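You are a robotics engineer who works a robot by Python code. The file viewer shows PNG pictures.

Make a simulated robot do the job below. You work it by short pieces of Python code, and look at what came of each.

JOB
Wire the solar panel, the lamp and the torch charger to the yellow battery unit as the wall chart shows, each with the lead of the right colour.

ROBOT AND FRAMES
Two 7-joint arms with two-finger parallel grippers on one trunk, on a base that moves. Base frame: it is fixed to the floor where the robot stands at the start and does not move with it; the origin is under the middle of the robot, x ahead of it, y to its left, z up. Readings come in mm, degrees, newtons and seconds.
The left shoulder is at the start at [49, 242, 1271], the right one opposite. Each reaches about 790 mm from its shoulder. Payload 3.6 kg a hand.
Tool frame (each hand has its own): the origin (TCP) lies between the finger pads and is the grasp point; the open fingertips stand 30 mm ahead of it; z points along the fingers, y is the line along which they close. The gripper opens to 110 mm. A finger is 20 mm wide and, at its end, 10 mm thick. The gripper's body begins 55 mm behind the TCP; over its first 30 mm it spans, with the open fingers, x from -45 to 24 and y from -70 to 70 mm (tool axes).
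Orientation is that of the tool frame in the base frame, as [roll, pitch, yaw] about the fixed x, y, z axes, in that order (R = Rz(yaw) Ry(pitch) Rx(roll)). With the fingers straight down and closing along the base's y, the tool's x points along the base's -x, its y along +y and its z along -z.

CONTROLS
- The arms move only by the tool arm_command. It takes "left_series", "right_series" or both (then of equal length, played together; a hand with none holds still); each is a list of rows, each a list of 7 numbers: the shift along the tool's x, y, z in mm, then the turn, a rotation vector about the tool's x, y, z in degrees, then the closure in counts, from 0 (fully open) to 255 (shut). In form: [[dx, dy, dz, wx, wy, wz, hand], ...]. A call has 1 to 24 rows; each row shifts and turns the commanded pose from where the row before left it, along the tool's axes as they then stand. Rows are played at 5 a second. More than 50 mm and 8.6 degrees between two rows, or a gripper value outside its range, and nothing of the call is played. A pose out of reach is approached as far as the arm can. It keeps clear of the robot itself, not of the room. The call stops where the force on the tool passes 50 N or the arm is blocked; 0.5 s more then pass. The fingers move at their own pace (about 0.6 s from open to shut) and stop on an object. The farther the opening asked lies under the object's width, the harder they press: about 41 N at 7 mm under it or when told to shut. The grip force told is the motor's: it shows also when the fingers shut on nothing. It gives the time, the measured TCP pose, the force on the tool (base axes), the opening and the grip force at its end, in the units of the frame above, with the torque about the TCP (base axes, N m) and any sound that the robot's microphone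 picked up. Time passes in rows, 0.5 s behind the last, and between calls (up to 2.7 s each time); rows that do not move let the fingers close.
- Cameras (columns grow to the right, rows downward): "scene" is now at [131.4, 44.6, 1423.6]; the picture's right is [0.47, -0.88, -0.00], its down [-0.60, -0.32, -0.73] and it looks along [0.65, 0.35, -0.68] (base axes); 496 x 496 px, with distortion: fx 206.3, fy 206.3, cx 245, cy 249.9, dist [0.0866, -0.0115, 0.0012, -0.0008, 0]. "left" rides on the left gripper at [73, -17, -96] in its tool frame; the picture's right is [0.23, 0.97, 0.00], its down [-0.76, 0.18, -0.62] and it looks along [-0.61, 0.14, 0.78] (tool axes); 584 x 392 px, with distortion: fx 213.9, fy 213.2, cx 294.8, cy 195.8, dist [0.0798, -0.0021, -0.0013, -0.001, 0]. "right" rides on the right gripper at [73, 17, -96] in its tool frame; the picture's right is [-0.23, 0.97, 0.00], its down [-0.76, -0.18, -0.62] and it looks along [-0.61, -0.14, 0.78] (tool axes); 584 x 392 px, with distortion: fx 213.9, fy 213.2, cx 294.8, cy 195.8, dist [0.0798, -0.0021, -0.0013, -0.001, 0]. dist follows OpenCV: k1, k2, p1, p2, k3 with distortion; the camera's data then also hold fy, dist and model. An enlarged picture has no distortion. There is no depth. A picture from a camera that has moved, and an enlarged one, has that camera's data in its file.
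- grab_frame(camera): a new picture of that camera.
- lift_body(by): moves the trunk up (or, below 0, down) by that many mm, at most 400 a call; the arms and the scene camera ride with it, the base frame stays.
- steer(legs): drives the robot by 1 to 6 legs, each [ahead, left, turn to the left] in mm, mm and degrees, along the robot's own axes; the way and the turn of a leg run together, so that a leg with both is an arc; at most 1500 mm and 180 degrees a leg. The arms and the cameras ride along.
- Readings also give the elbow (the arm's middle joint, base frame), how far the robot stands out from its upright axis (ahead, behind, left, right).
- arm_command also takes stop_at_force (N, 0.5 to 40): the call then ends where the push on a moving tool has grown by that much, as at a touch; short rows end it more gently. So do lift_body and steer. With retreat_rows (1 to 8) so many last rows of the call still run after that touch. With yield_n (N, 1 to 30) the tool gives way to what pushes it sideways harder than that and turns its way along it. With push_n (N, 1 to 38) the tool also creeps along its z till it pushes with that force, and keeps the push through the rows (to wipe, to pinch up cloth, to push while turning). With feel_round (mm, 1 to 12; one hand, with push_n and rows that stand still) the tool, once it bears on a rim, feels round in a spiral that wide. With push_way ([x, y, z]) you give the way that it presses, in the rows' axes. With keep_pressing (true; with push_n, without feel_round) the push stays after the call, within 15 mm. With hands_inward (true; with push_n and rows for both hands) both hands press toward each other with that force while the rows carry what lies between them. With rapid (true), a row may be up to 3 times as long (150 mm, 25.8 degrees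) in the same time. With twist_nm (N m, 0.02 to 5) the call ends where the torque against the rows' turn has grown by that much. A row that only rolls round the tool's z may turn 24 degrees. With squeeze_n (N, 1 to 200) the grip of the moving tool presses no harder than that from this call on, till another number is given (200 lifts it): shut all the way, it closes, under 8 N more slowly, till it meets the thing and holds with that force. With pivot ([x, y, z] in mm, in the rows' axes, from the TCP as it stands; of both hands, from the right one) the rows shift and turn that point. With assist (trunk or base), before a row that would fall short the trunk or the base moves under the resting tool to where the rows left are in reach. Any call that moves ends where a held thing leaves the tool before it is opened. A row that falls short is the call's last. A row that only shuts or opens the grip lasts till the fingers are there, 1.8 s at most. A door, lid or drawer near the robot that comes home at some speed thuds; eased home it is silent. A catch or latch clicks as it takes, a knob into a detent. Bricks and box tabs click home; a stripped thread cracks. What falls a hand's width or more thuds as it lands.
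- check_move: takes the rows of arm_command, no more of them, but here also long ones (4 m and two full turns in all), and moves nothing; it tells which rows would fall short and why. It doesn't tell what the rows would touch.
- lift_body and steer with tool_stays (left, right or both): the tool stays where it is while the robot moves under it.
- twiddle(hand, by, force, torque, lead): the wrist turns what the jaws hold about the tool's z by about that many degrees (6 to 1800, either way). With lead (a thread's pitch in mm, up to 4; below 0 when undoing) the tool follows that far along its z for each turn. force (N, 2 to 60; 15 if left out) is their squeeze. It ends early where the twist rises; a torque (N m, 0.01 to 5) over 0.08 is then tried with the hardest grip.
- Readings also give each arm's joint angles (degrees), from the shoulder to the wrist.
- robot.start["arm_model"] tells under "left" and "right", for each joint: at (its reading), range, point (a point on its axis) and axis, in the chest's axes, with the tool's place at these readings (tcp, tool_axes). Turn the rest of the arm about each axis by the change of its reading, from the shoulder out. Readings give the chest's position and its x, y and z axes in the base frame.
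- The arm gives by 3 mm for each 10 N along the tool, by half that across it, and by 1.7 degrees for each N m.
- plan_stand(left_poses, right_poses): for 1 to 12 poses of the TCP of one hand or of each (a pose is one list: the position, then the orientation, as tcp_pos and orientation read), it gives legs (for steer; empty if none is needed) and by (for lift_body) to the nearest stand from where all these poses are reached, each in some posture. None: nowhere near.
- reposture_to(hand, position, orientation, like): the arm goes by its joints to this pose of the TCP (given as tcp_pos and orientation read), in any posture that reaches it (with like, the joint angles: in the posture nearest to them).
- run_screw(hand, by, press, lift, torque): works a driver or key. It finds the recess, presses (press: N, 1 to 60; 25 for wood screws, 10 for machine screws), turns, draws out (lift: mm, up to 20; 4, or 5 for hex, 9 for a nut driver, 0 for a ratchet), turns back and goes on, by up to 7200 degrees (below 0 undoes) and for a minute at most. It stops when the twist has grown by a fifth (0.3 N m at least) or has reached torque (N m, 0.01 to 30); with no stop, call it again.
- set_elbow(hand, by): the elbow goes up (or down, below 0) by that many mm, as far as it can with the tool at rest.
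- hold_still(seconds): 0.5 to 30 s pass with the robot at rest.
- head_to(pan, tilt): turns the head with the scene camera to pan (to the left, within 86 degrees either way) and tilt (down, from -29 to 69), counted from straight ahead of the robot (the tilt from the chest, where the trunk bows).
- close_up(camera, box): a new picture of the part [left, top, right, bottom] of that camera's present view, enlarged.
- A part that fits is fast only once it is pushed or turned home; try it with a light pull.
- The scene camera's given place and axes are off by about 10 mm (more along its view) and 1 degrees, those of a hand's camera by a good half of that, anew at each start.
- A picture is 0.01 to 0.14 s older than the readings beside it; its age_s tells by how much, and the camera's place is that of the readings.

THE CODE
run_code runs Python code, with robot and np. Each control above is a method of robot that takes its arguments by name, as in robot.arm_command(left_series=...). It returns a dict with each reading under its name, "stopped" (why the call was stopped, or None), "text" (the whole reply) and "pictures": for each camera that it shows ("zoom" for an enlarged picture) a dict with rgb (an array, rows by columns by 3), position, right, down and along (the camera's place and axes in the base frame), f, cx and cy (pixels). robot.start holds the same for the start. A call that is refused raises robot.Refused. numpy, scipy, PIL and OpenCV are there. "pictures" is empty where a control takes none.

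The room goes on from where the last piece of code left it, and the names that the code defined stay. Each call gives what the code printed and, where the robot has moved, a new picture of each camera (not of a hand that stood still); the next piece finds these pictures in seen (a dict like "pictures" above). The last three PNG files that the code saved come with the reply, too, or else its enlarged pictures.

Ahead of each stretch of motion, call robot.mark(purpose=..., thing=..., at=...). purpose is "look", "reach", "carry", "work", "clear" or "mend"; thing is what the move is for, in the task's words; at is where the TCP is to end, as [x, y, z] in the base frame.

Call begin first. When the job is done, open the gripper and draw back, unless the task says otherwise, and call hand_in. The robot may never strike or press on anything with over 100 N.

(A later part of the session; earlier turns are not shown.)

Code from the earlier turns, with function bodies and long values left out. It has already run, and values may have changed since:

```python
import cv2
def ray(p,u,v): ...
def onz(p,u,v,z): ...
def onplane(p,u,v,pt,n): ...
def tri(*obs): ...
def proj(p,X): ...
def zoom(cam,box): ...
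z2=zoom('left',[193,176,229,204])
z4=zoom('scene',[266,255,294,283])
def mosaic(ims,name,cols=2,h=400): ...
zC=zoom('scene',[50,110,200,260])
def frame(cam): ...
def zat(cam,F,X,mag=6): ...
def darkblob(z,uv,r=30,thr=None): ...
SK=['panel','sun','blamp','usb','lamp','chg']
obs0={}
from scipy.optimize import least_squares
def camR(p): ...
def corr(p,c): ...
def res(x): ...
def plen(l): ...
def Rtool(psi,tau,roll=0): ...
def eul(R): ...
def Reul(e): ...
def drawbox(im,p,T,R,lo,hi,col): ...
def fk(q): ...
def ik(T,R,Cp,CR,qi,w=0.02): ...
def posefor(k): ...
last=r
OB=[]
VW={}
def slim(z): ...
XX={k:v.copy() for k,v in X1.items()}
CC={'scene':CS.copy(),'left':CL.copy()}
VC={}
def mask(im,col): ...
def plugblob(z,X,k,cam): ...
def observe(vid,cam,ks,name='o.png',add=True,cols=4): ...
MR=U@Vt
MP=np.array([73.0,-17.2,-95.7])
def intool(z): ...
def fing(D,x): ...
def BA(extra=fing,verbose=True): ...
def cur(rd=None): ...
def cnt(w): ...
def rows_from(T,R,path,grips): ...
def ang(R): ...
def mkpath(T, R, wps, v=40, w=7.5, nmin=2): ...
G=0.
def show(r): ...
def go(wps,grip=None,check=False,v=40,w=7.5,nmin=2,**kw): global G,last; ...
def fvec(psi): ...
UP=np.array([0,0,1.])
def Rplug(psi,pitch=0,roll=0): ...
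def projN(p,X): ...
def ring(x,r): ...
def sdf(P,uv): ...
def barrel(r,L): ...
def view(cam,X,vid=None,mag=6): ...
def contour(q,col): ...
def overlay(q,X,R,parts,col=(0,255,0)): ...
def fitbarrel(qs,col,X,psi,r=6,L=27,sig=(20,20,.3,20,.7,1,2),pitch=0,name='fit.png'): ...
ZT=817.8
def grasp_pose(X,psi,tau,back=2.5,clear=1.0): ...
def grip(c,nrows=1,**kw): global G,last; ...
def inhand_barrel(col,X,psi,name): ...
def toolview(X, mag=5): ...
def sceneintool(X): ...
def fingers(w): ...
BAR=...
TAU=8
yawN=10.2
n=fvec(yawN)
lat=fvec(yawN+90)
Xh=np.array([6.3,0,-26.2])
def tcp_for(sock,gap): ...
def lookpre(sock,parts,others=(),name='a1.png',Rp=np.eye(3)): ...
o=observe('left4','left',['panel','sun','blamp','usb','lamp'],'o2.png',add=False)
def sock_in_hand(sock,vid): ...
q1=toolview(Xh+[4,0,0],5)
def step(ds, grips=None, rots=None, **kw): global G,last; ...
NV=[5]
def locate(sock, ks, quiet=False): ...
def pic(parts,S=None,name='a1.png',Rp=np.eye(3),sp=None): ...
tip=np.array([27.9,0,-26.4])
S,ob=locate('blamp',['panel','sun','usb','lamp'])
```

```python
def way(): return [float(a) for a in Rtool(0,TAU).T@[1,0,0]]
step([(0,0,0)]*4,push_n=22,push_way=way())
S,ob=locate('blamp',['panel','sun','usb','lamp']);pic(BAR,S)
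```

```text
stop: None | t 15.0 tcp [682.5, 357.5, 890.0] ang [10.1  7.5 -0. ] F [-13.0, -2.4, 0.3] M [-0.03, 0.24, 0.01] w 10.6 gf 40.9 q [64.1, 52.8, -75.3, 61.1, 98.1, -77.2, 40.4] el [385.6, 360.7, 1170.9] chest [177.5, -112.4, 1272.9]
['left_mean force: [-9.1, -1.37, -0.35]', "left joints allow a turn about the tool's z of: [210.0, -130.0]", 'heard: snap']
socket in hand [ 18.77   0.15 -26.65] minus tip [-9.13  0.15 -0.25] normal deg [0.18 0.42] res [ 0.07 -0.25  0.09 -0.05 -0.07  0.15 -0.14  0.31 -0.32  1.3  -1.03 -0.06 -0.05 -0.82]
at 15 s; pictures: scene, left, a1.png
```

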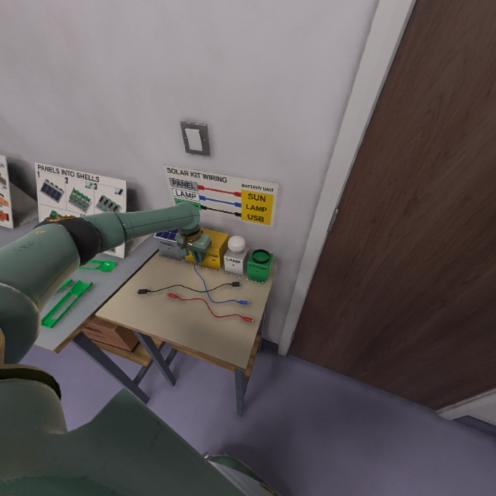

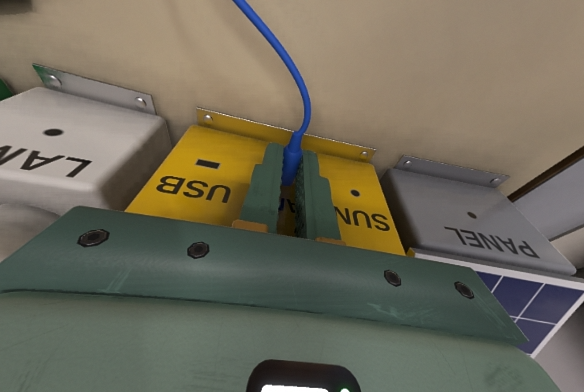

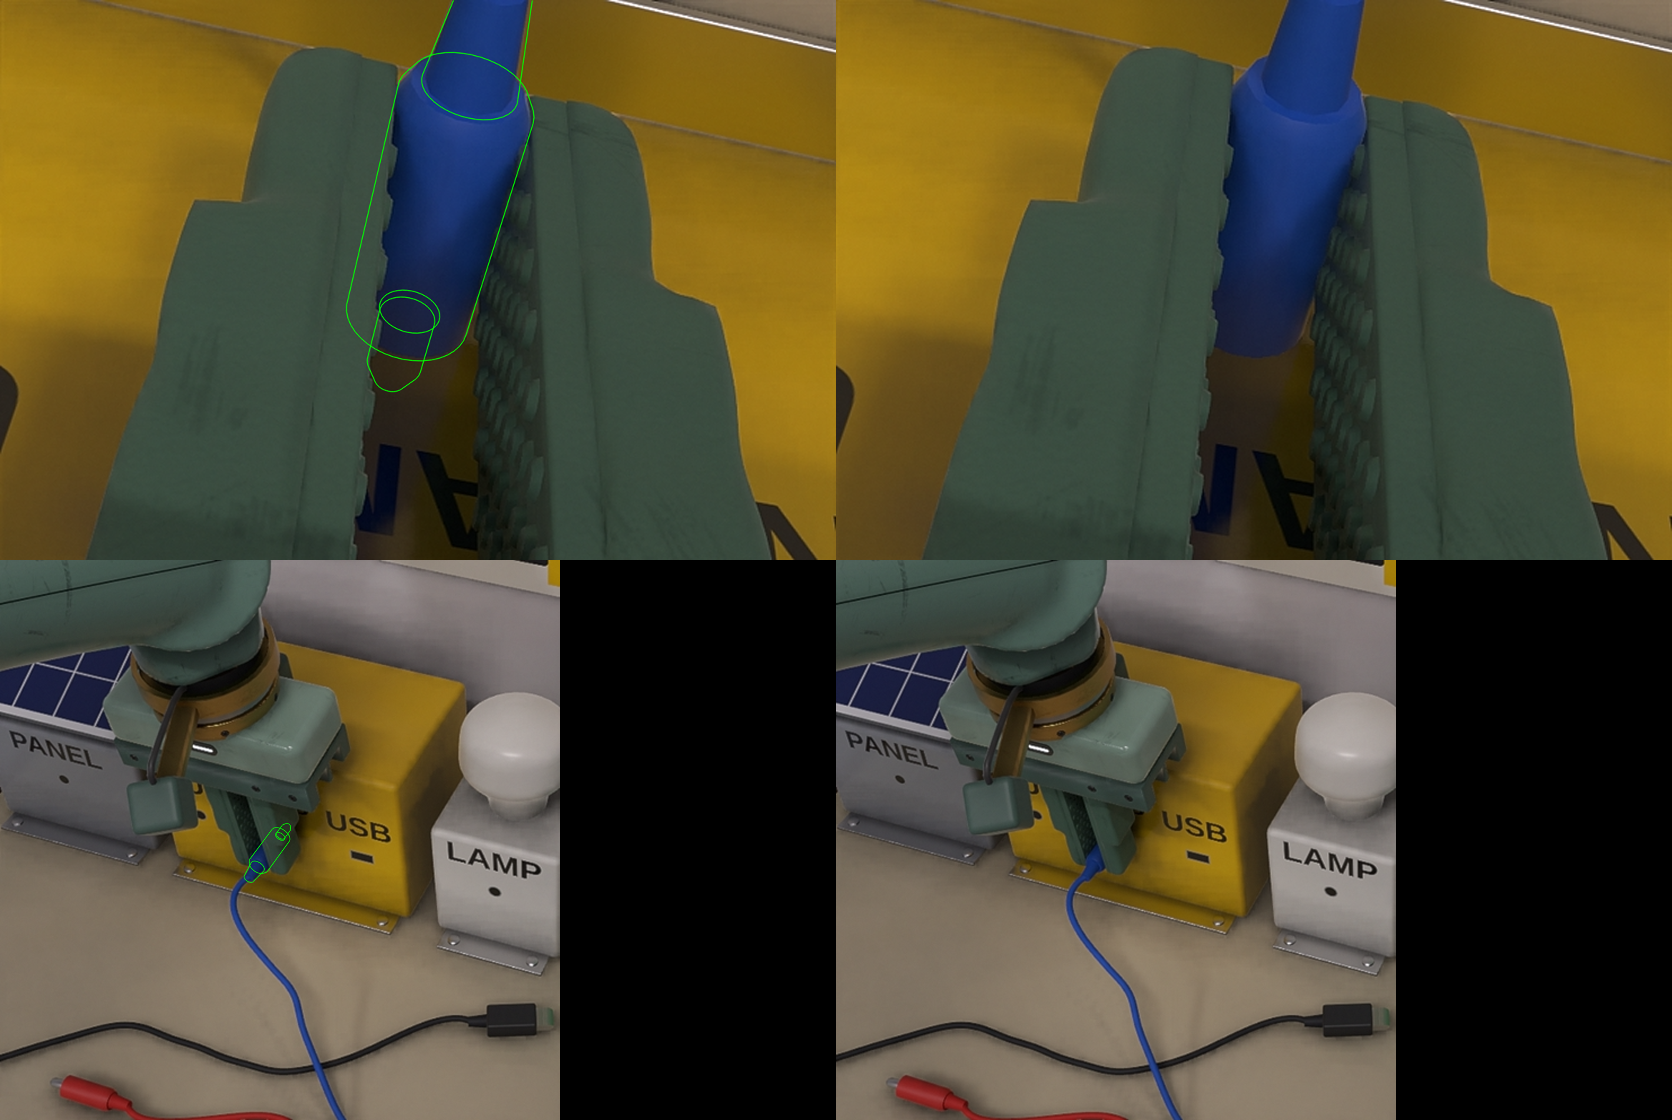

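```python
step([(-1.5,0,0),(-1.5,0,0),(0,0,0),(0,0,0)])
S,ob=locate('blamp',['panel','sun','usb','lamp'])
```

```text
stop: None | t 15.9 tcp [682.4, 357.6, 889.9] ang [ 9.99  7.8  -0.1 ] F [-6.7, -1.5, -2.1] M [-0.04, 0.18, -0.02] w 10.6 gf 41.0 q [64.0, 53.2, -75.3, 61.9, 97.9, -77.0, 40.7] el [382.4, 363.8, 1171.6] chest [178.6, -111.2, 1273.6]
['left_mean force: [-6.83, -1.12, -2.22]', "left joints allow a turn about the tool's z of: [210.0, -130.0]"]
socket in hand [ 18.76   0.2  -26.68] minus tip [-9.14  0.2  -0.28] normal deg [0.22 0.38] res [-0.35 -0.4   0.28 -0.1   0.35  0.11 -0.4   0.2  -0.63 -1.68  0.16  0.37 -0.78 -0.77]
at 16 s; pictures: scene, 167_zoom.png, 168_zoom.png, 169_zoom.png
```

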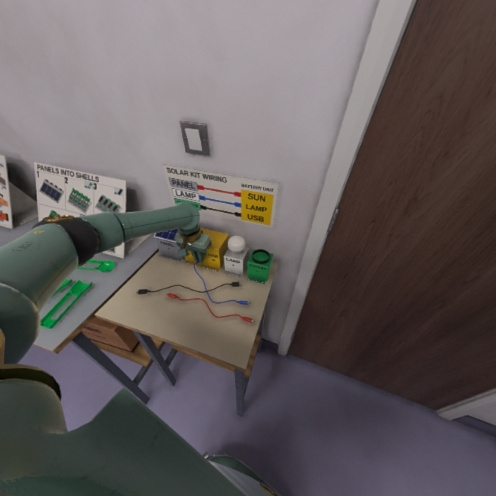

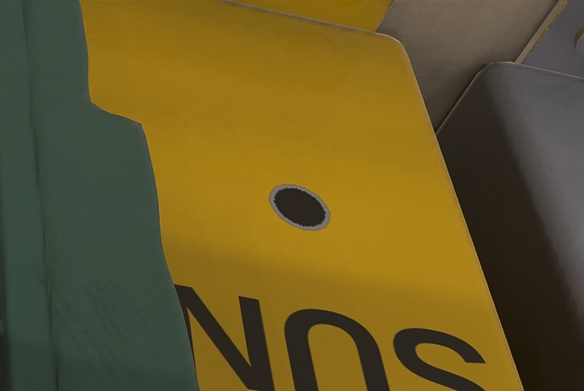

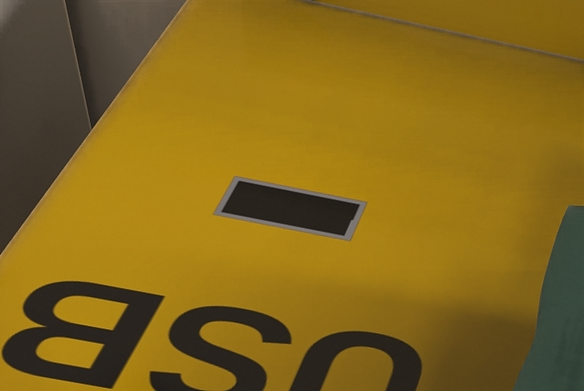

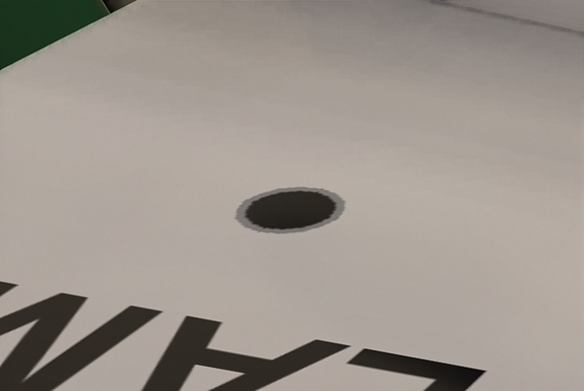

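```python
step([(-2.2,0,0),(-2.2,0,0),(0,0,0),(0,0,0)])
S,ob=locate('blamp',['panel','sun','usb','lamp'])
def box(x0,x1,w,h):
    import itertools
    return np.array(list(itertools.product([x0,x1],[-w/2,w/2],[-h/2,h/2])),float)
def usbparts(L,w,h,tl,tw,th): return [box(-L/2,L/2,w,h),np.r_[ring(-L/2,3.8),ring(-L/2-10,2.7)],box(L/2,L/2+tl,tw,th)]
def fitbox(qs,X,psi,dims=(26,17,11),sig=(20,20,.3,20,2,2,2),name='fit.png',tipd=(9,12,4.5)):
    x0=np.r_[X,psi,dims];x=x0.copy();Ps=[contour(q,'blk') for q in qs];scs=[q['f']/((X-q['position'])@q['along']) for q in qs]
    def d(x,q,P):
        R=Rplug(x[3]);return [sdf(P,projN(q,x[:3]+pt@R.T)) for pt in usbparts(*x[4:7],*tipd)]
    for th in(5,3,1.5,1):
        S=[]
        for q,P,sc in zip(qs,Ps,scs):
            a,b,c=d(x,q,P);S.append(P[(abs(a)<th*sc)&(b>1.2*sc)&(c>1.*sc)])
        x=least_squares(lambda x:np.concatenate([d(x,q,P)[0]/4 for q,P,sc in zip(qs,S,scs)]+[(x-x0)/sig]),x,loss='soft_l1').x
    print('fit',x,[(len(P),round(float(d(x,q,P)[0].std()),2)) for q,P in zip(qs,S)])
    mosaic([overlay(q,x[:3],Rplug(x[3]),usbparts(*x[4:7],*tipd)) for q in qs],name,2,560);return x
xa=fitbox([corr(z2,CC['left']+VC['left0']),corr(z4,CC['scene']+VC['scene0']),view('scene',XX['blkR'],'scene1',12)],XX['blkR'],-60)
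```

```text
stop: None | t 16.8 tcp [682.2, 357.5, 889.8] ang [10.17  8.3  -0.2 ] F [3.2, 2.1, -3.5] M [0.04, 0.03, -0.01] w 10.6 gf 40.9 q [63.7, 53.9, -75.3, 63.2, 97.3, -76.3, 41.4] el [378.6, 366.7, 1172.5] chest [180.9, -111.1, 1272.7]
['left_mean force: [2.94, 1.22, -4.49]', "left joints allow a turn about the tool's z of: [210.0, -130.0]"]
socket in hand [ 18.77   0.14 -26.66] minus tip [-9.13  0.14 -0.26] normal deg [ 0.11 -0.12] res [-0.13  0.21 -0.09  0.03 -0.04 -0.11  0.12 -0.28 -1.16 -1.05  0.83  0.07 -0.24  0.64]
fit [679.19 192.46 822.07 -57.8   26.31  14.67   9.56] [(277, 0.58), (262, 0.55), (197, 0.85)]
at 17 s; pictures: scene, fit.png
```

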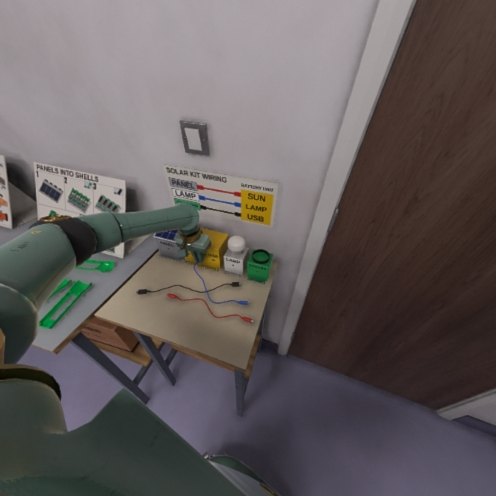

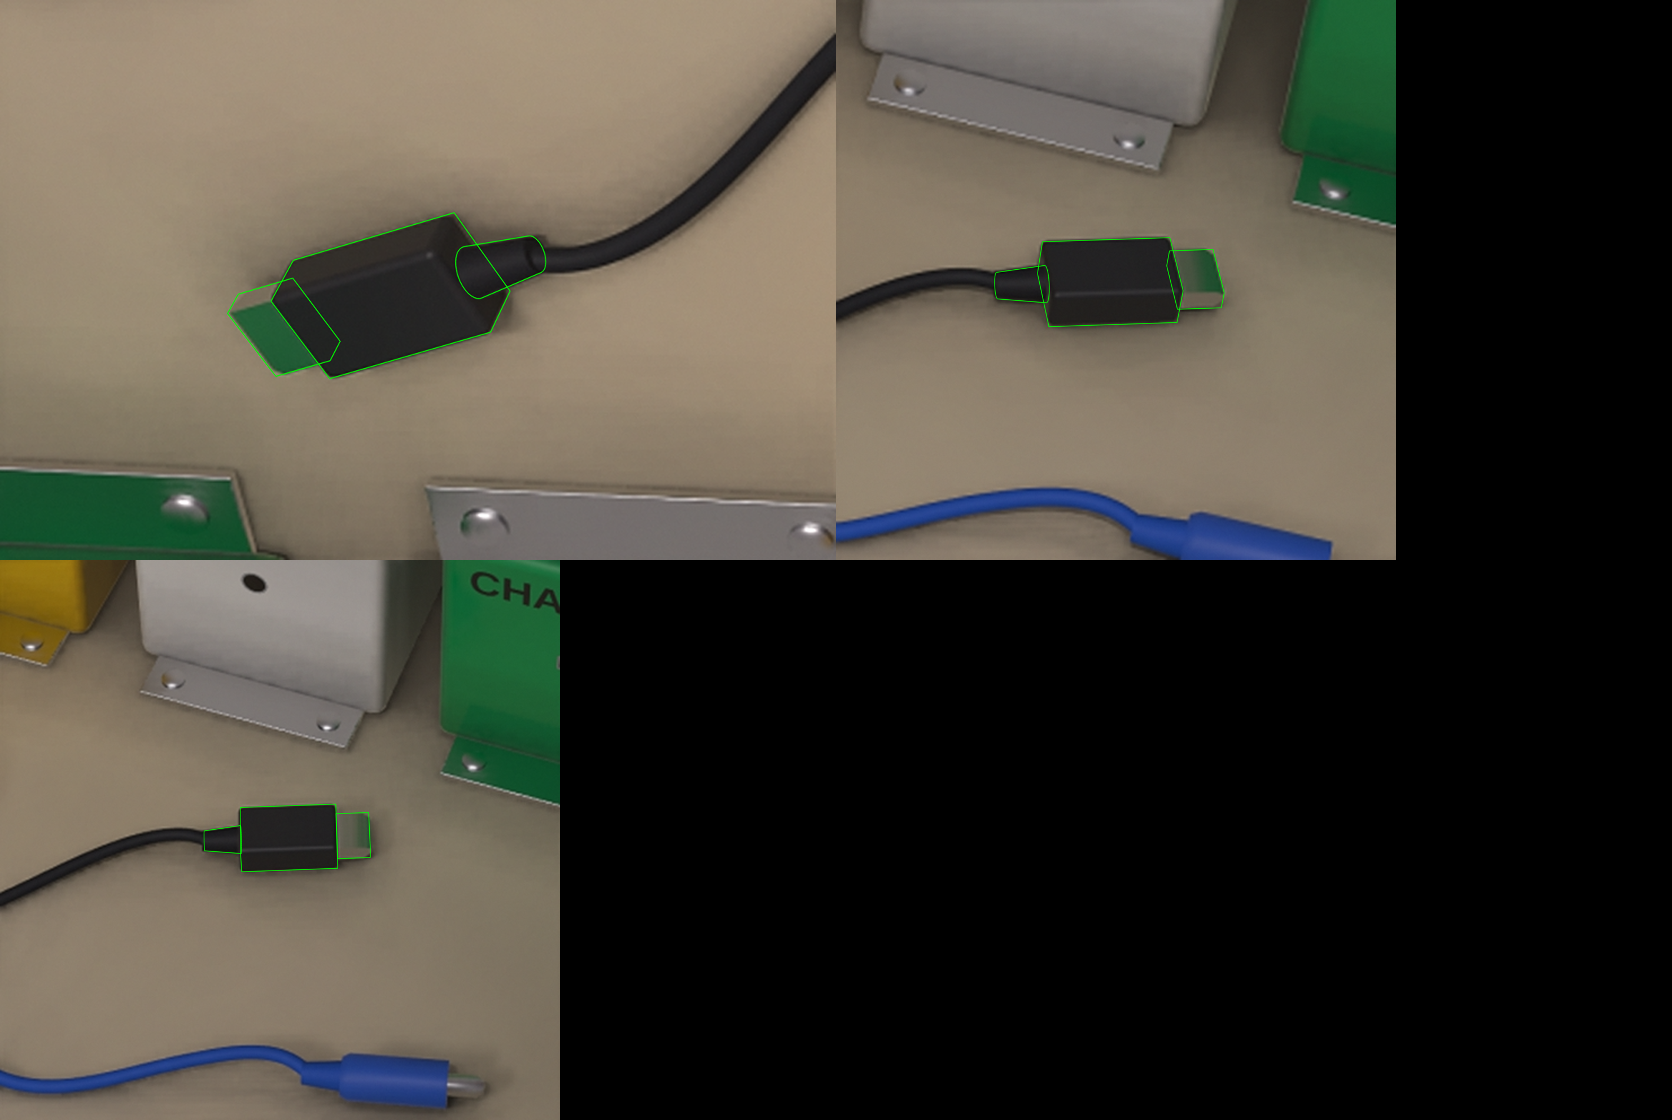

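```python
F=frame('left');h=corr(intool(F),CC['left'])
for xx in(14,16,18,20): print(xx,onplane(h,79,206,[xx,0,0],np.array([1,0,0.])),onplane(h,505,278,[xx,0,0],np.array([1,0,0.])))
RN=np.array([n,lat,UP]).T
def base_of(k): return np.r_[XX[k][:2],ZT]
BOX={'lamp':([0,-32,0],[64,32,90]),'chg':([0,-38,0],[70,38,90]),'blamp':([0,-80,0],[90,80,110]),'panel':([0,-50,0],[70,50,85])}
def wire(q):
    im=cv2.resize(q['rgb'],None,fx=2,fy=2,interpolation=cv2.INTER_CUBIC)
    for k,(lo,hi) in BOX.items(): drawbox(im,q,base_of(k),RN,lo,hi,(255,0,255))
    return im
q=view('scene',XX['lamp']+lat*20+UP*25,'scene1',4.5);im=wire(q);T,R=cur()
drawbox(im,q,T,R,[-16,-60,-58],[16,60,-42],(0,0,255));drawbox(im,q,T,R,[-24,-60,-85],[24,60,-58],(255,0,0))
qb=corr(obs0['scene','lamp'][0],CC['scene']+VC['scene0']);im2=wire(qb)
qc=corr(zC,CC['scene']+VC['scene0']);im3=cv2.resize(zC['rgb'],None,fx=2,fy=2,interpolation=cv2.INTER_CUBIC);T_=np.array([332,353.3,1210.3])
drawbox(im3,qc,T_,Rtool(0,0),[-16,-60,-58],[16,60,-42],(0,0,255));drawbox(im3,qc,T_,Rtool(0,0),[-24,-60,-85],[24,60,-58],(255,0,0));drawbox(im3,qc,T_,Rtool(0,0),[-10,-65,-30],[10,-55,30],(255,255,0))
mosaic([im,im2],'w1.png',2,950);mosaic([im3],'w2.png',1,950)
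```

```text
14 [ 14.   -61.76 -47.35] [ 14.    78.17 -49.2 ]
16 [ 16.   -59.98 -49.09] [ 16.    74.88 -50.87]
18 [ 18.   -58.21 -50.83] [ 18.    71.59 -52.54]
20 [ 20.   -56.44 -52.56] [ 20.    68.3  -54.21]
at 17 s; pictures: w1.png, w2.png
```

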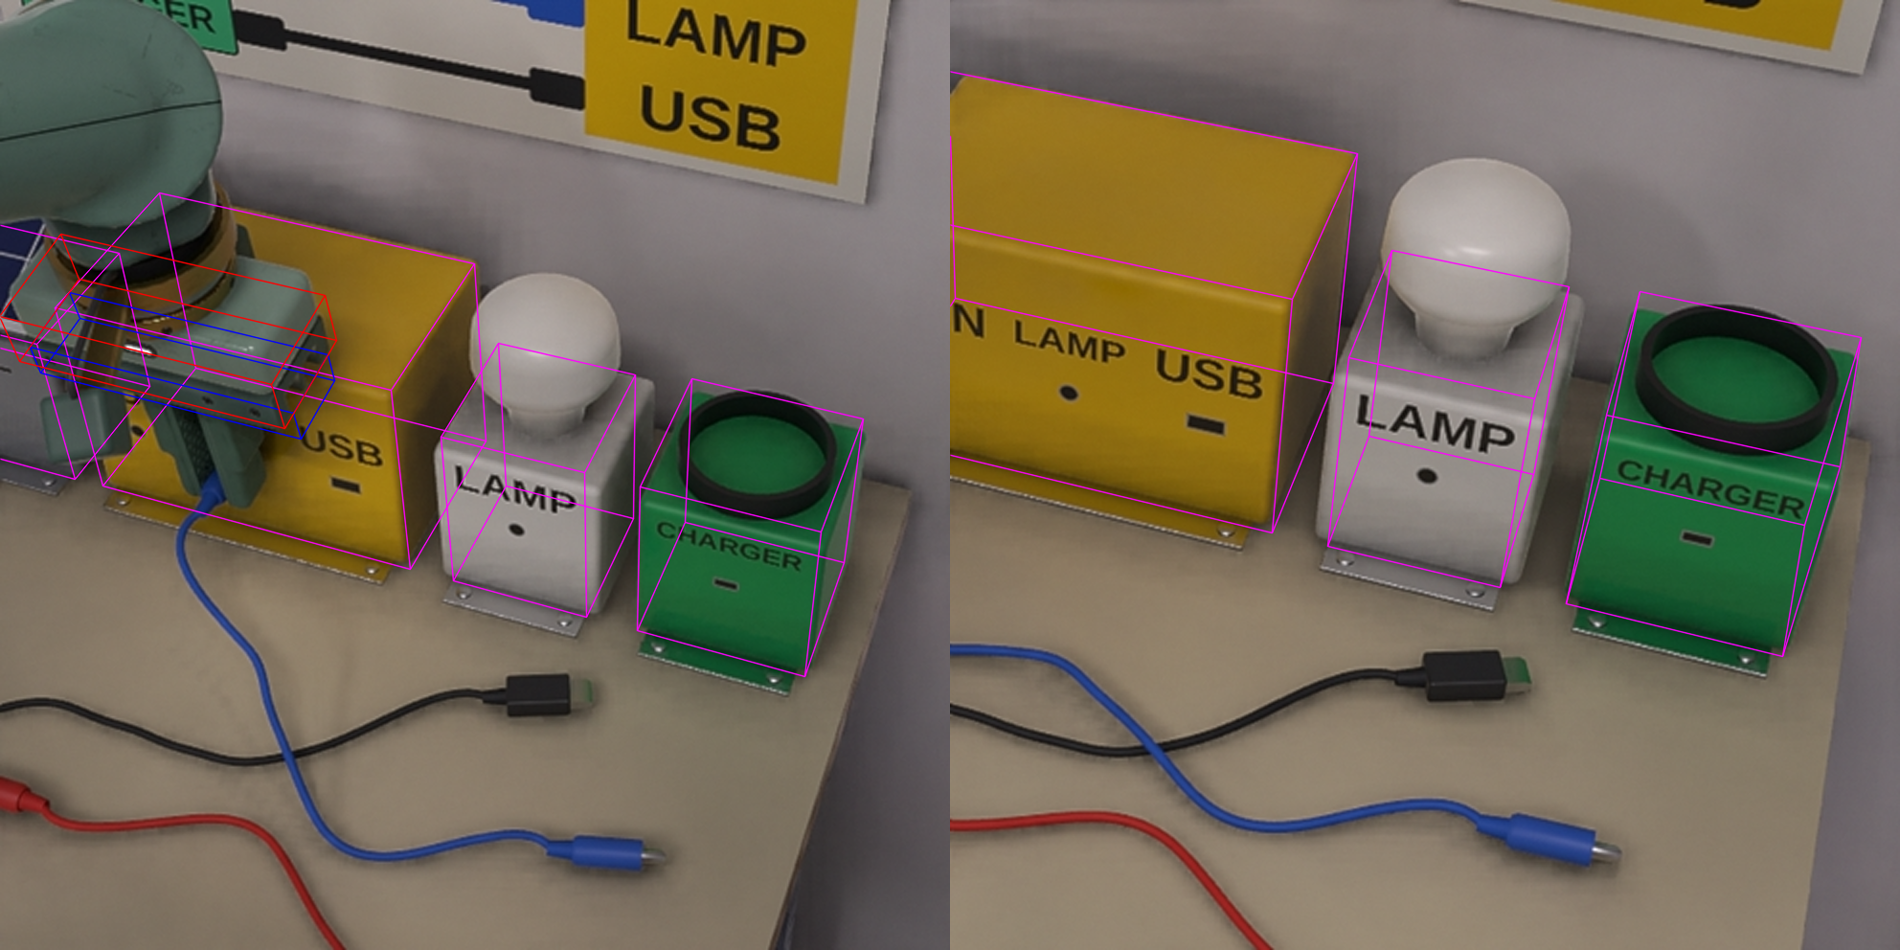

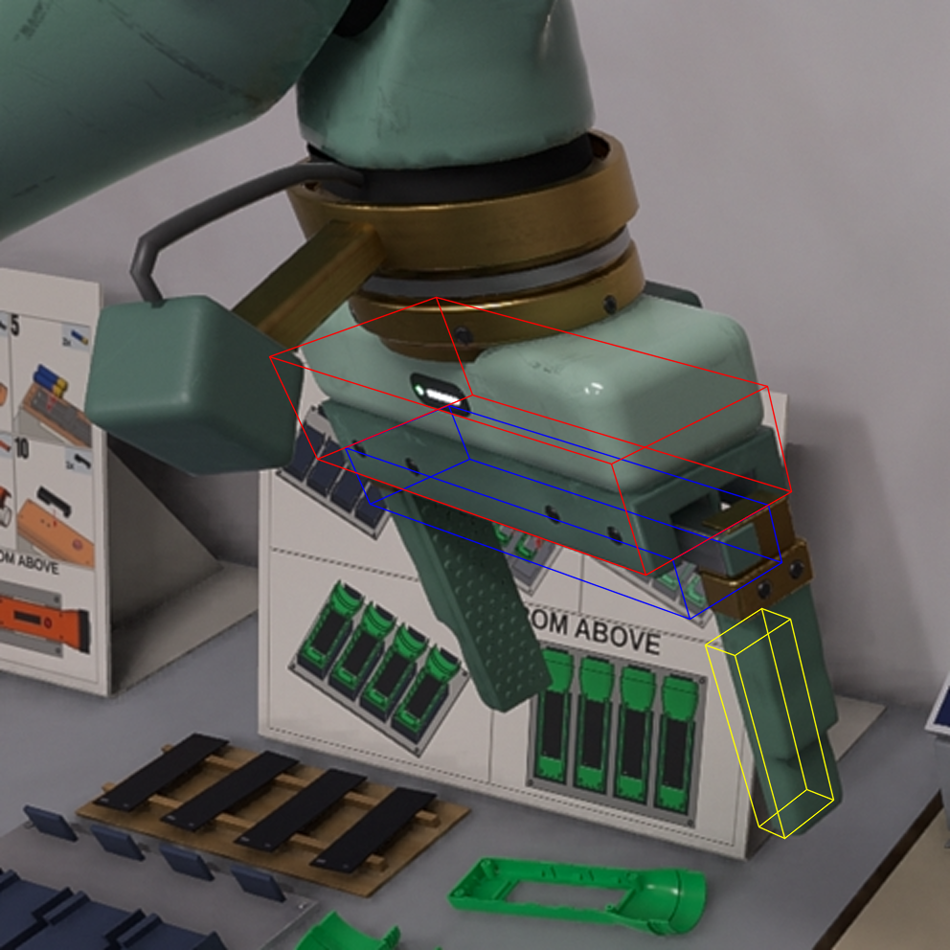

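```python
BOX={'lamp':([0,-38,0],[72,38,85]),'chg':([0,-40,0],[72,40,85]),'blamp':([0,-80,0],[90,80,110]),'panel':([0,-50,0],[72,50,85])}
def surf(lo,hi,s=4):
    g=np.stack(np.meshgrid(*[np.linspace(a,b,max(2,int((b-a)/s)+1)) for a,b in zip(lo,hi)]),-1).reshape(-1,3)
    return g[((g==lo)|(g==hi)).any(1)]
a_=np.linspace(0,2*np.pi,40)
GP=np.r_[surf([-24,-59,-105],[24,59,-55]),surf([-45,-24,-105],[-24,24,-55]),surf([58,-36,-120],[98,2,-80]),np.concatenate([np.c_[45*np.cos(a_),45*np.sin(a_),np.full(40,z)] for z in range(-220,-104,8)])]
def dbox(P,lo,hi):
    d=np.maximum(np.array(lo)-P,P-np.array(hi));return np.linalg.norm(np.maximum(d,0),axis=1)+np.minimum(d.max(1),0)
def dcyl(P,c,r,z0,z1):
    d=np.c_[np.hypot(P[:,0]-c,P[:,1])-r,np.maximum(z0-P[:,2],P[:,2]-z1)];return np.linalg.norm(np.maximum(d,0),axis=1)+np.minimum(d.max(1),0)
def clear(T,R):
    W=T+GP@R.T;o={}
    for k,(lo,hi) in BOX.items(): o[k]=dbox((W-base_of(k))@RN,lo,hi).min()
    P=(W-base_of('lamp'))@RN;o['bulb']=min(dcyl(P,36,30,100,145).min(),dcyl(P,36,18,84,100).min());o['ring']=dcyl((W-base_of('chg'))@RN,36,33,84,96).min()
    P=(W-base_of('panel')-UP*88)@RN@Rplug(0,33);o['pv']=dbox(P,[-6,-56,-6],[95,56,6]).min()
    k=min(o,key=o.get);return k,round(float(o[k]),1)
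print(tri((q,545/950*496,335/950*496),(qb,(1476-950)/950*496,235/950*496))[0]-base_of('lamp'))
xa[2]=ZT+5
for tau in(10,15,20,25,30):
    print(tau,[clear(xa[:3]-fvec(xa[3])*3+UP*(1+r*.35)-Rtool(xa[3]+dp,tau,r)[:,2]*25,Rtool(xa[3]+dp,tau,r)) for dp in(0,-8) for r in(0,4,8)])
print(Rtool(-58,15,8)[:,2],Rtool(-58,15,0)[:,2])
for k in SK: print(k,[clear(XX[k]-n*15.5-Rtool(yawN,t)[:,2]*26,Rtool(yawN,t)) for t in(5,8,12,15,20)])
```

```text
[ 41.39   8.15 120.58]
10 [('lamp', 0.8), ('lamp', 7.8), ('bulb', 14.2), ('lamp', -0.9), ('lamp', 6.0), ('lamp', 13.4)]
15 [('lamp', 1.4), ('lamp', 8.8), ('bulb', 14.7), ('lamp', -0.7), ('lamp', 6.0), ('lamp', 13.5)]
20 [('lamp', 2.3), ('lamp', 9.8), ('bulb', 16.2), ('lamp', -0.8), ('lamp', 6.2), ('lamp', 13.4)]
25 [('lamp', 3.4), ('lamp', 11.0), ('lamp', 18.3), ('lamp', -0.0), ('lamp', 6.5), ('lamp', 13.5)]
30 [('lamp', 4.7), ('lamp', 12.1), ('lamp', 19.2), ('lamp', 0.3), ('lamp', 7.0), ('lamp', 13.7)]
[ 0.25 -0.15 -0.96] [ 0.14 -0.22 -0.97]
panel [('pv', 17.3), ('blamp', 20.4), ('blamp', 22.6), ('blamp', 24.9), ('blamp', 29.5)]
sun [('blamp', 18.2), ('blamp', 19.4), ('blamp', 21.2), ('blamp', 22.8), ('blamp', 25.8)]
blamp [('blamp', 18.2), ('blamp', 19.4), ('blamp', 21.2), ('blamp', 22.8), ('blamp', 25.8)]
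usb [('bulb', 11.1), ('bulb', 14.9), ('bulb', 20.1), ('blamp', 22.8), ('blamp', 25.8)]
lamp [('bulb', -14.8), ('bulb', -11.8), ('bulb', -5.7), ('bulb', -1.0), ('bulb', 6.9)]
chg [('bulb', 19.2), ('bulb', 22.3), ('bulb', 26.8), ('bulb', 30.4), ('bulb', 36.5)]
at 17 s; pictures: none, as the robot has not moved
```

```python
def go(wps,grip=None,check=False,v=40,w=7.5,nmin=2,release=False,minc=4,**kw):
    global last,G
    T,R=cur();path=mkpath(T,R,wps,v,w,nmin);g=G if grip is None else grip;rows=rows_from(T,R,path,[g]*len(path))
    if release: rows=[[0,0,0,0,0,0,g]]+rows
    cl=[clear(*p) for p in path];m=min(cl,key=lambda c:c[1]);print(len(rows),'rows, clearance',m)
    txt=robot.check_move(left_series=rows[:24])['text'];print(txt)
    if check or m[1]<minc or 'every row is in reach' not in txt:
        print('not moved',cl);return False
    for i in range(0,len(rows),24):
        last=robot.arm_command(left_series=rows[i:i+24],**kw);G=g;show(last)
        if last['stopped']: return False
    T,R=cur();print('err',T-path[-1][0],ang(R)-ang(path[-1][1]));return True
def grasp_pose(X,psi,tau,roll=0,back=2.5,clear=1.0):
    R=Rtool(psi,tau,roll);t=np.radians(tau);h=ZT+clear+30*np.cos(t)+10*np.sin(t)-X[2]
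    return np.array(X)-fvec(psi)*back+R[:,2]*h/R[2,2]
Tg=grasp_pose(xa[:3],xa[3],10,4,back=2.5,clear=2.2);print(Tg,clear(Tg,Rtool(xa[3],10,4)))
T,R=cur()
robot.mark(purpose='clear',thing='blue lead',at=[float(a) for a in T])
grip(cnt(28))
robot.mark(purpose='reach',thing='black lead',at=[float(a) for a in Tg])
go([(T+UP*22-n*10,(yawN,8,0)),([652,280,922],(-25,9,2)),(Tg+UP*32-n*8,(xa[3],10,4))],v=30)
q1=view('left',xa[:3],None,4);q2=view('scene',xa[:3],'scene1',5)
xa2=fitbox([q1],xa[:3],xa[3],dims=(26.5,15,10),sig=(20,20,.1,20,1,1,.5))
mosaic([q1['rgb'],q2['rgb']],'a1.png',2,640)
```

```text
[673.49 197.78 851.28] ('bulb', 8.6)
stop: None | t 18.2 tcp [682.7, 357.4, 890.2] ang [10.07  8.3  -0.2 ] F [0.2, 0.1, 0.5] M [-0.02, 0.01, 0.0] w 28.5 gf 0.1 q [63.7, 53.7, -75.2, 62.7, 97.4, -76.3, 41.0] el [379.6, 364.0, 1169.6] chest [180.0, -112.9, 1273.0]
['left_mean force: [0.11, 0.13, -0.53]', "left joints allow a turn about the tool's z of: [210.0, -130.0]"]
11 rows, clearance ('bulb', 14.7)
every row is in reach
stop: None | t 20.9 tcp [664.3, 194.3, 884.1] ang [-58.14   9.72   3.84] F [-0.3, -0.9, 0.1] M [0.01, 0.0, -0.02] w 28.5 gf 0.0 q [60.3, 49.0, -75.0, 83.1, 91.7, -77.5, -2.9] el [389.7, 347.7, 1151.6] chest [180.0, -112.9, 1273.0]
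["left joints allow a turn about the tool's z of: [170.0, -170.0]"]
err [-2.04 -1.61  0.7 ] [-0.37 -0.27 -0.13]
fit [680.42 190.09 822.8  -57.54  28.86  15.45  10.82] [(285, 1.93)]
at 21 s; pictures: scene, left, fit.png, a1.png
```

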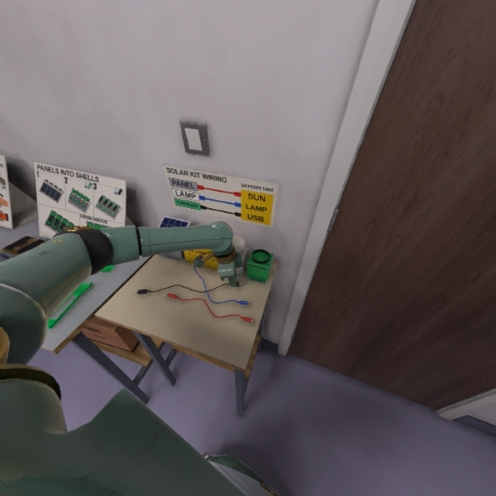

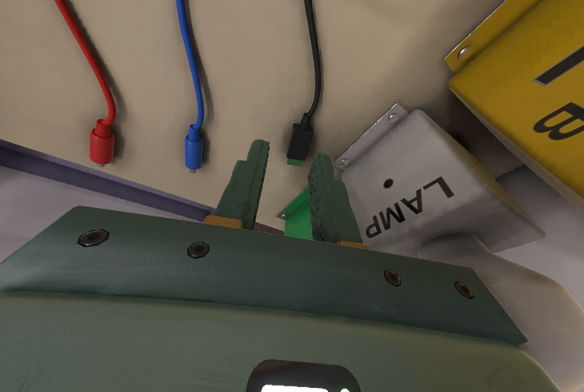

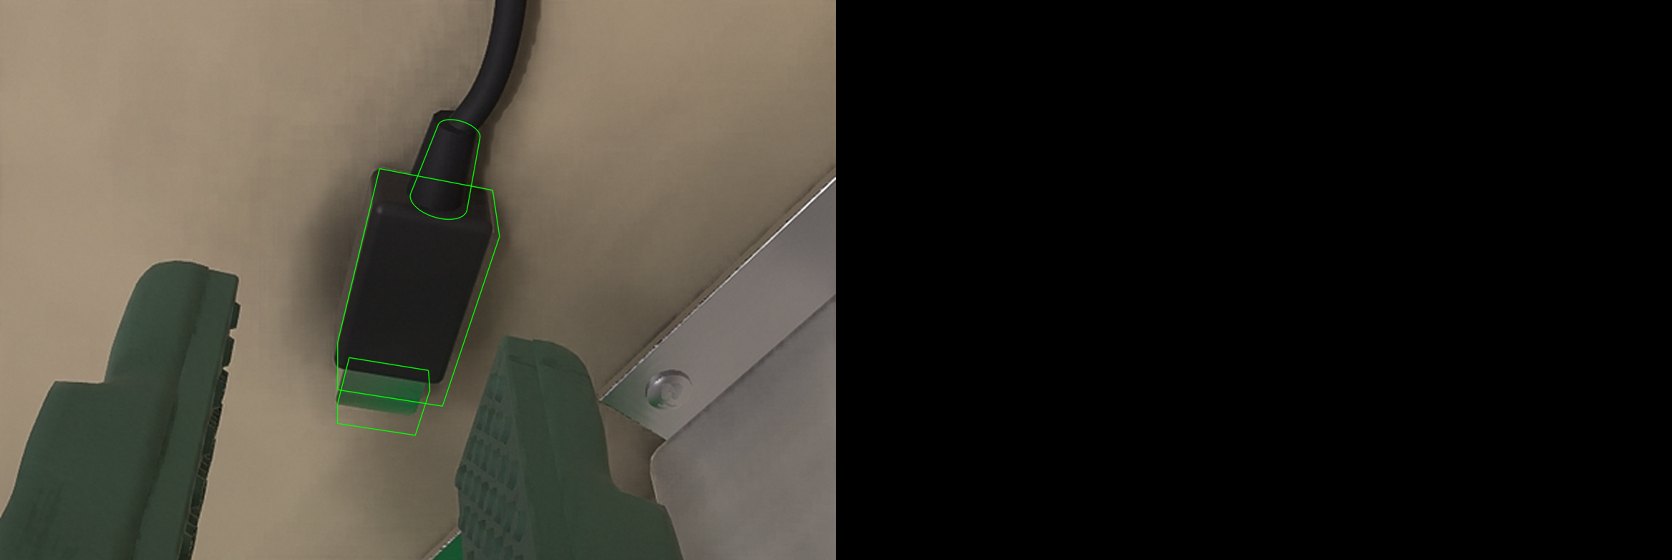

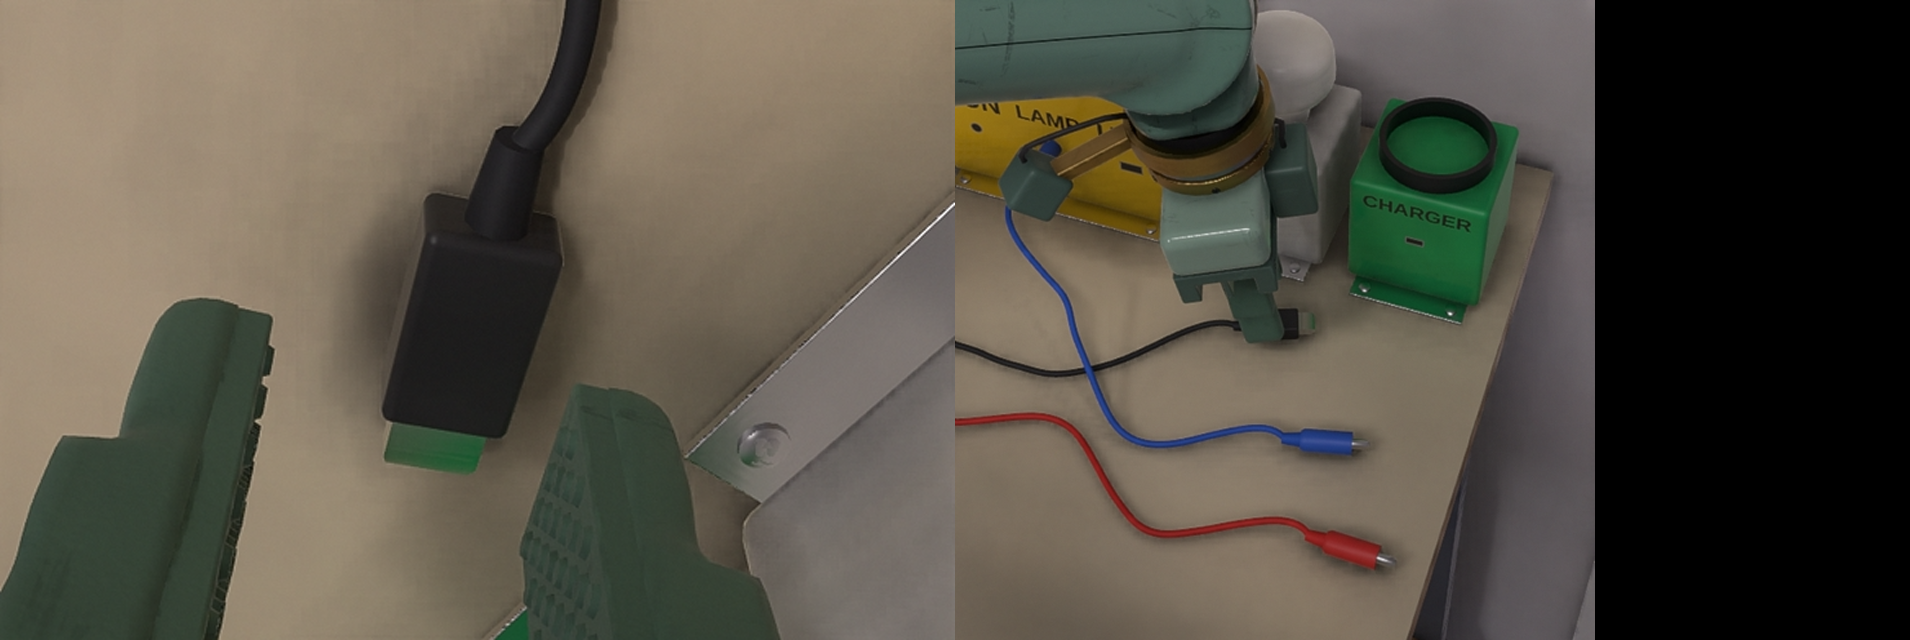

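```python
TAU=10
o=observe('leftA','left',['lamp'],'o2.png');BA()
q1=view('left',xa[:3],None,4);q1=corr(q1,VC['leftA']);s_=640/391
C=np.array([onz(q1,u/s_,v/s_,ZT+10) for u,v in[(428,231),(565,257),(511,439),(384,419)]]);print(C,C.mean(0),[np.linalg.norm(C[i]-C[i-1]).round(1) for i in range(4)]);d=C[2]+C[3]-C[0]-C[1];print(np.degrees(np.arctan2(d[1],d[0])))
xbR=fitbarrel([view('left',XX['blueR'],'leftA',5),view('scene',XX['blueR'],'scene1',10)],'blu',XX['blueR'],-76,L=25.6,sig=(20,20,5,20,.7,1,2),name='f1.png')
xrR=fitbarrel([view('left',XX['redR'],'leftA',5),view('scene',XX['redR'],'scene1',10)],'red',XX['redR'],-76,L=25.6,sig=(20,20,5,20,.7,1,2),name='f2.png')
def vcur(vid):
    F=corr(frame('left'),VC[vid]);R=camR(F)@MR.T;return F['position']-R@MP,R
print(vcur('leftA')[0],cur()[0])
USBA=usbparts(26,15,10,9,12,4.5)
mosaic([overlay(q1,np.r_[C.mean(0)[:2],ZT+5],Rplug(-57.8),USBA)],'a1.png',1,640)
```

```text
leftA lamp [-0.59  0.92]
cost 20.4 57 scene [ 0.94 -0.39 -3.32  0.39 -0.65 -1.03] left [ 3.58  3.39  3.08 -0.16 -0.07 -0.29] [0.26 0.3  0.33 0.09 0.08 0.09]
blamp [700.1  360.49 863.64] [0.66 0.49 0.72]
blkL [495.01 455.04 824.08] [0.68 0.91 1.26]
blkR [677.11 193.   824.21] [0.99 0.58 1.22]
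blueL [584.2  418.96 824.23] [0.76 0.8  1.2 ]
blueR [624.93 142.08 824.27] [0.9  0.62 1.23]
chg [740.47 137.16 863.57] [0.83 0.53 0.73]
lamp [723.81 229.57 863.65] [0.66 0.45 0.68]
panel [674.26 503.11 863.67] [0.62 0.64 0.66]
redL [529.32 355.25 824.28] [0.66 0.77 1.25]
redR [577.57  89.02 824.32] [0.87 0.7  1.23]
sun [690.78 411.69 863.65] [0.6  0.49 0.67]
usb [709.35 309.27 863.64] [0.65 0.43 0.7 ]
[('left1', 'redL', 1.7), ('scene0', 'redL', 1.7), ('left0', 'blkL', 1.5), ('scene1', 'blkL', 1.3)] [ 0.35 -1.04  0.13  0.73  0.35 -0.76 -0.19  0.65  0.83 -1.32  0.68 -0.92]
[[664.32 199.18 827.8 ]
 [677.51 207.47 827.8 ]
 [692.26 185.67 827.8 ]
 [678.69 176.98 827.8 ]] [678.2  192.33 827.8 ] [np.float64(26.4), np.float64(15.6), np.float64(26.3), np.float64(16.1)]
-56.49271136720114
fit [621.53 134.79 825.12 -65.88   0.13   5.89  40.52] [(362, 0.93), (192, 1.13)]
fit [576.3   93.63 825.43 -80.17  -0.03   5.96  37.47] [(371, 0.99), (174, 0.96)]
[662.76 195.63 883.62] [663.58 194.75 883.98]
at 21 s; pictures: o2.png, a1.png
```

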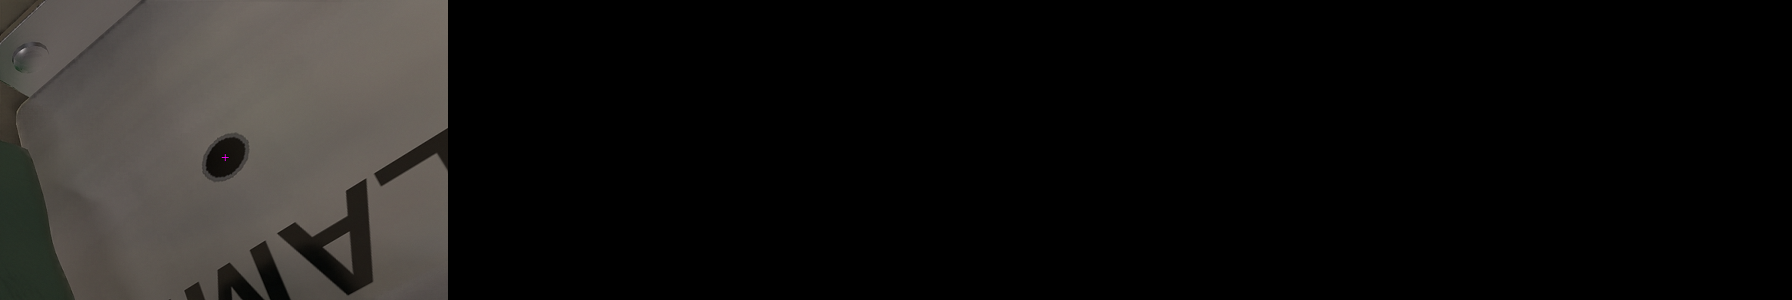

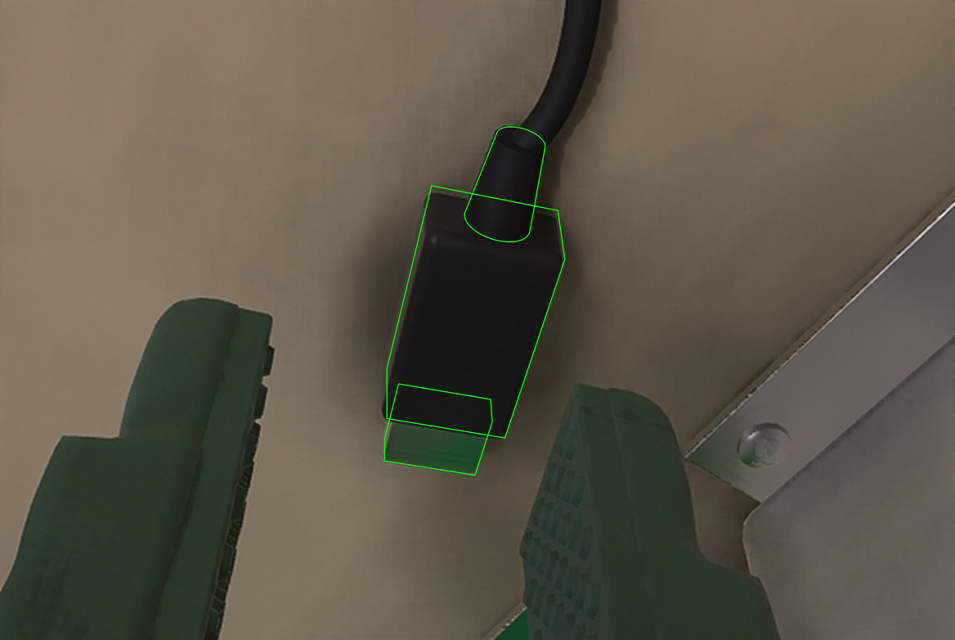

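```python
ZT=818.4;Xa=np.array([678.2,192.3,ZT+4.5]);USBA=usbparts(26.4,16,9,9,12,4.5)
Tg=grasp_pose(Xa,-57.3,10,4,back=2.5,clear=1.7);print(Tg,clear(Tg,Rtool(-57.3,10,4)))
robot.mark(purpose='reach',thing='black lead',at=[float(a) for a in Tg])
ok=go([(Tg+cur()[0]-vcur('leftA')[0],(-57.3,10,4))],grip=cnt(25),v=15,stop_at_force=5)
if ok: grip(255)
T,R=cur();Xh=Rtool(0,TAU)@R.T@(Xa-T);print(Xh);Xh[1]=0;pic(USBA)
```

```text
[672.45 197.56 851.38] ('bulb', 9.3)
4 rows, clearance ('bulb', 9.1)
every row is in reach
stop: stopped in row 4 (left hand): the force on the tool changed by as much as was asked; the commanded pose now lies on the row's line, as far along as the tool got | t 23.1 tcp [672.5, 197.1, 851.6] ang [-57.08  10.13   4.04] F [0.2, 0.2, 0.7] M [0.03, 0.0, -0.03] w 25.6 gf 0.1 q [57.9, 45.6, -74.6, 76.3, 89.3, -73.1, -6.9] el [394.8, 334.9, 1135.1] chest [179.8, -113.0, 1273.0]
["left joints allow a turn about the tool's z of: [160.0, -180.0]", "stopped in row 4 (left hand): the force on the tool changed by as much as was asked; the commanded pose now lies on the row's line, as far along as the tool got"]
[  6.01   0.3  -29.67]
at 23 s; pictures: scene, left, a1.png
```

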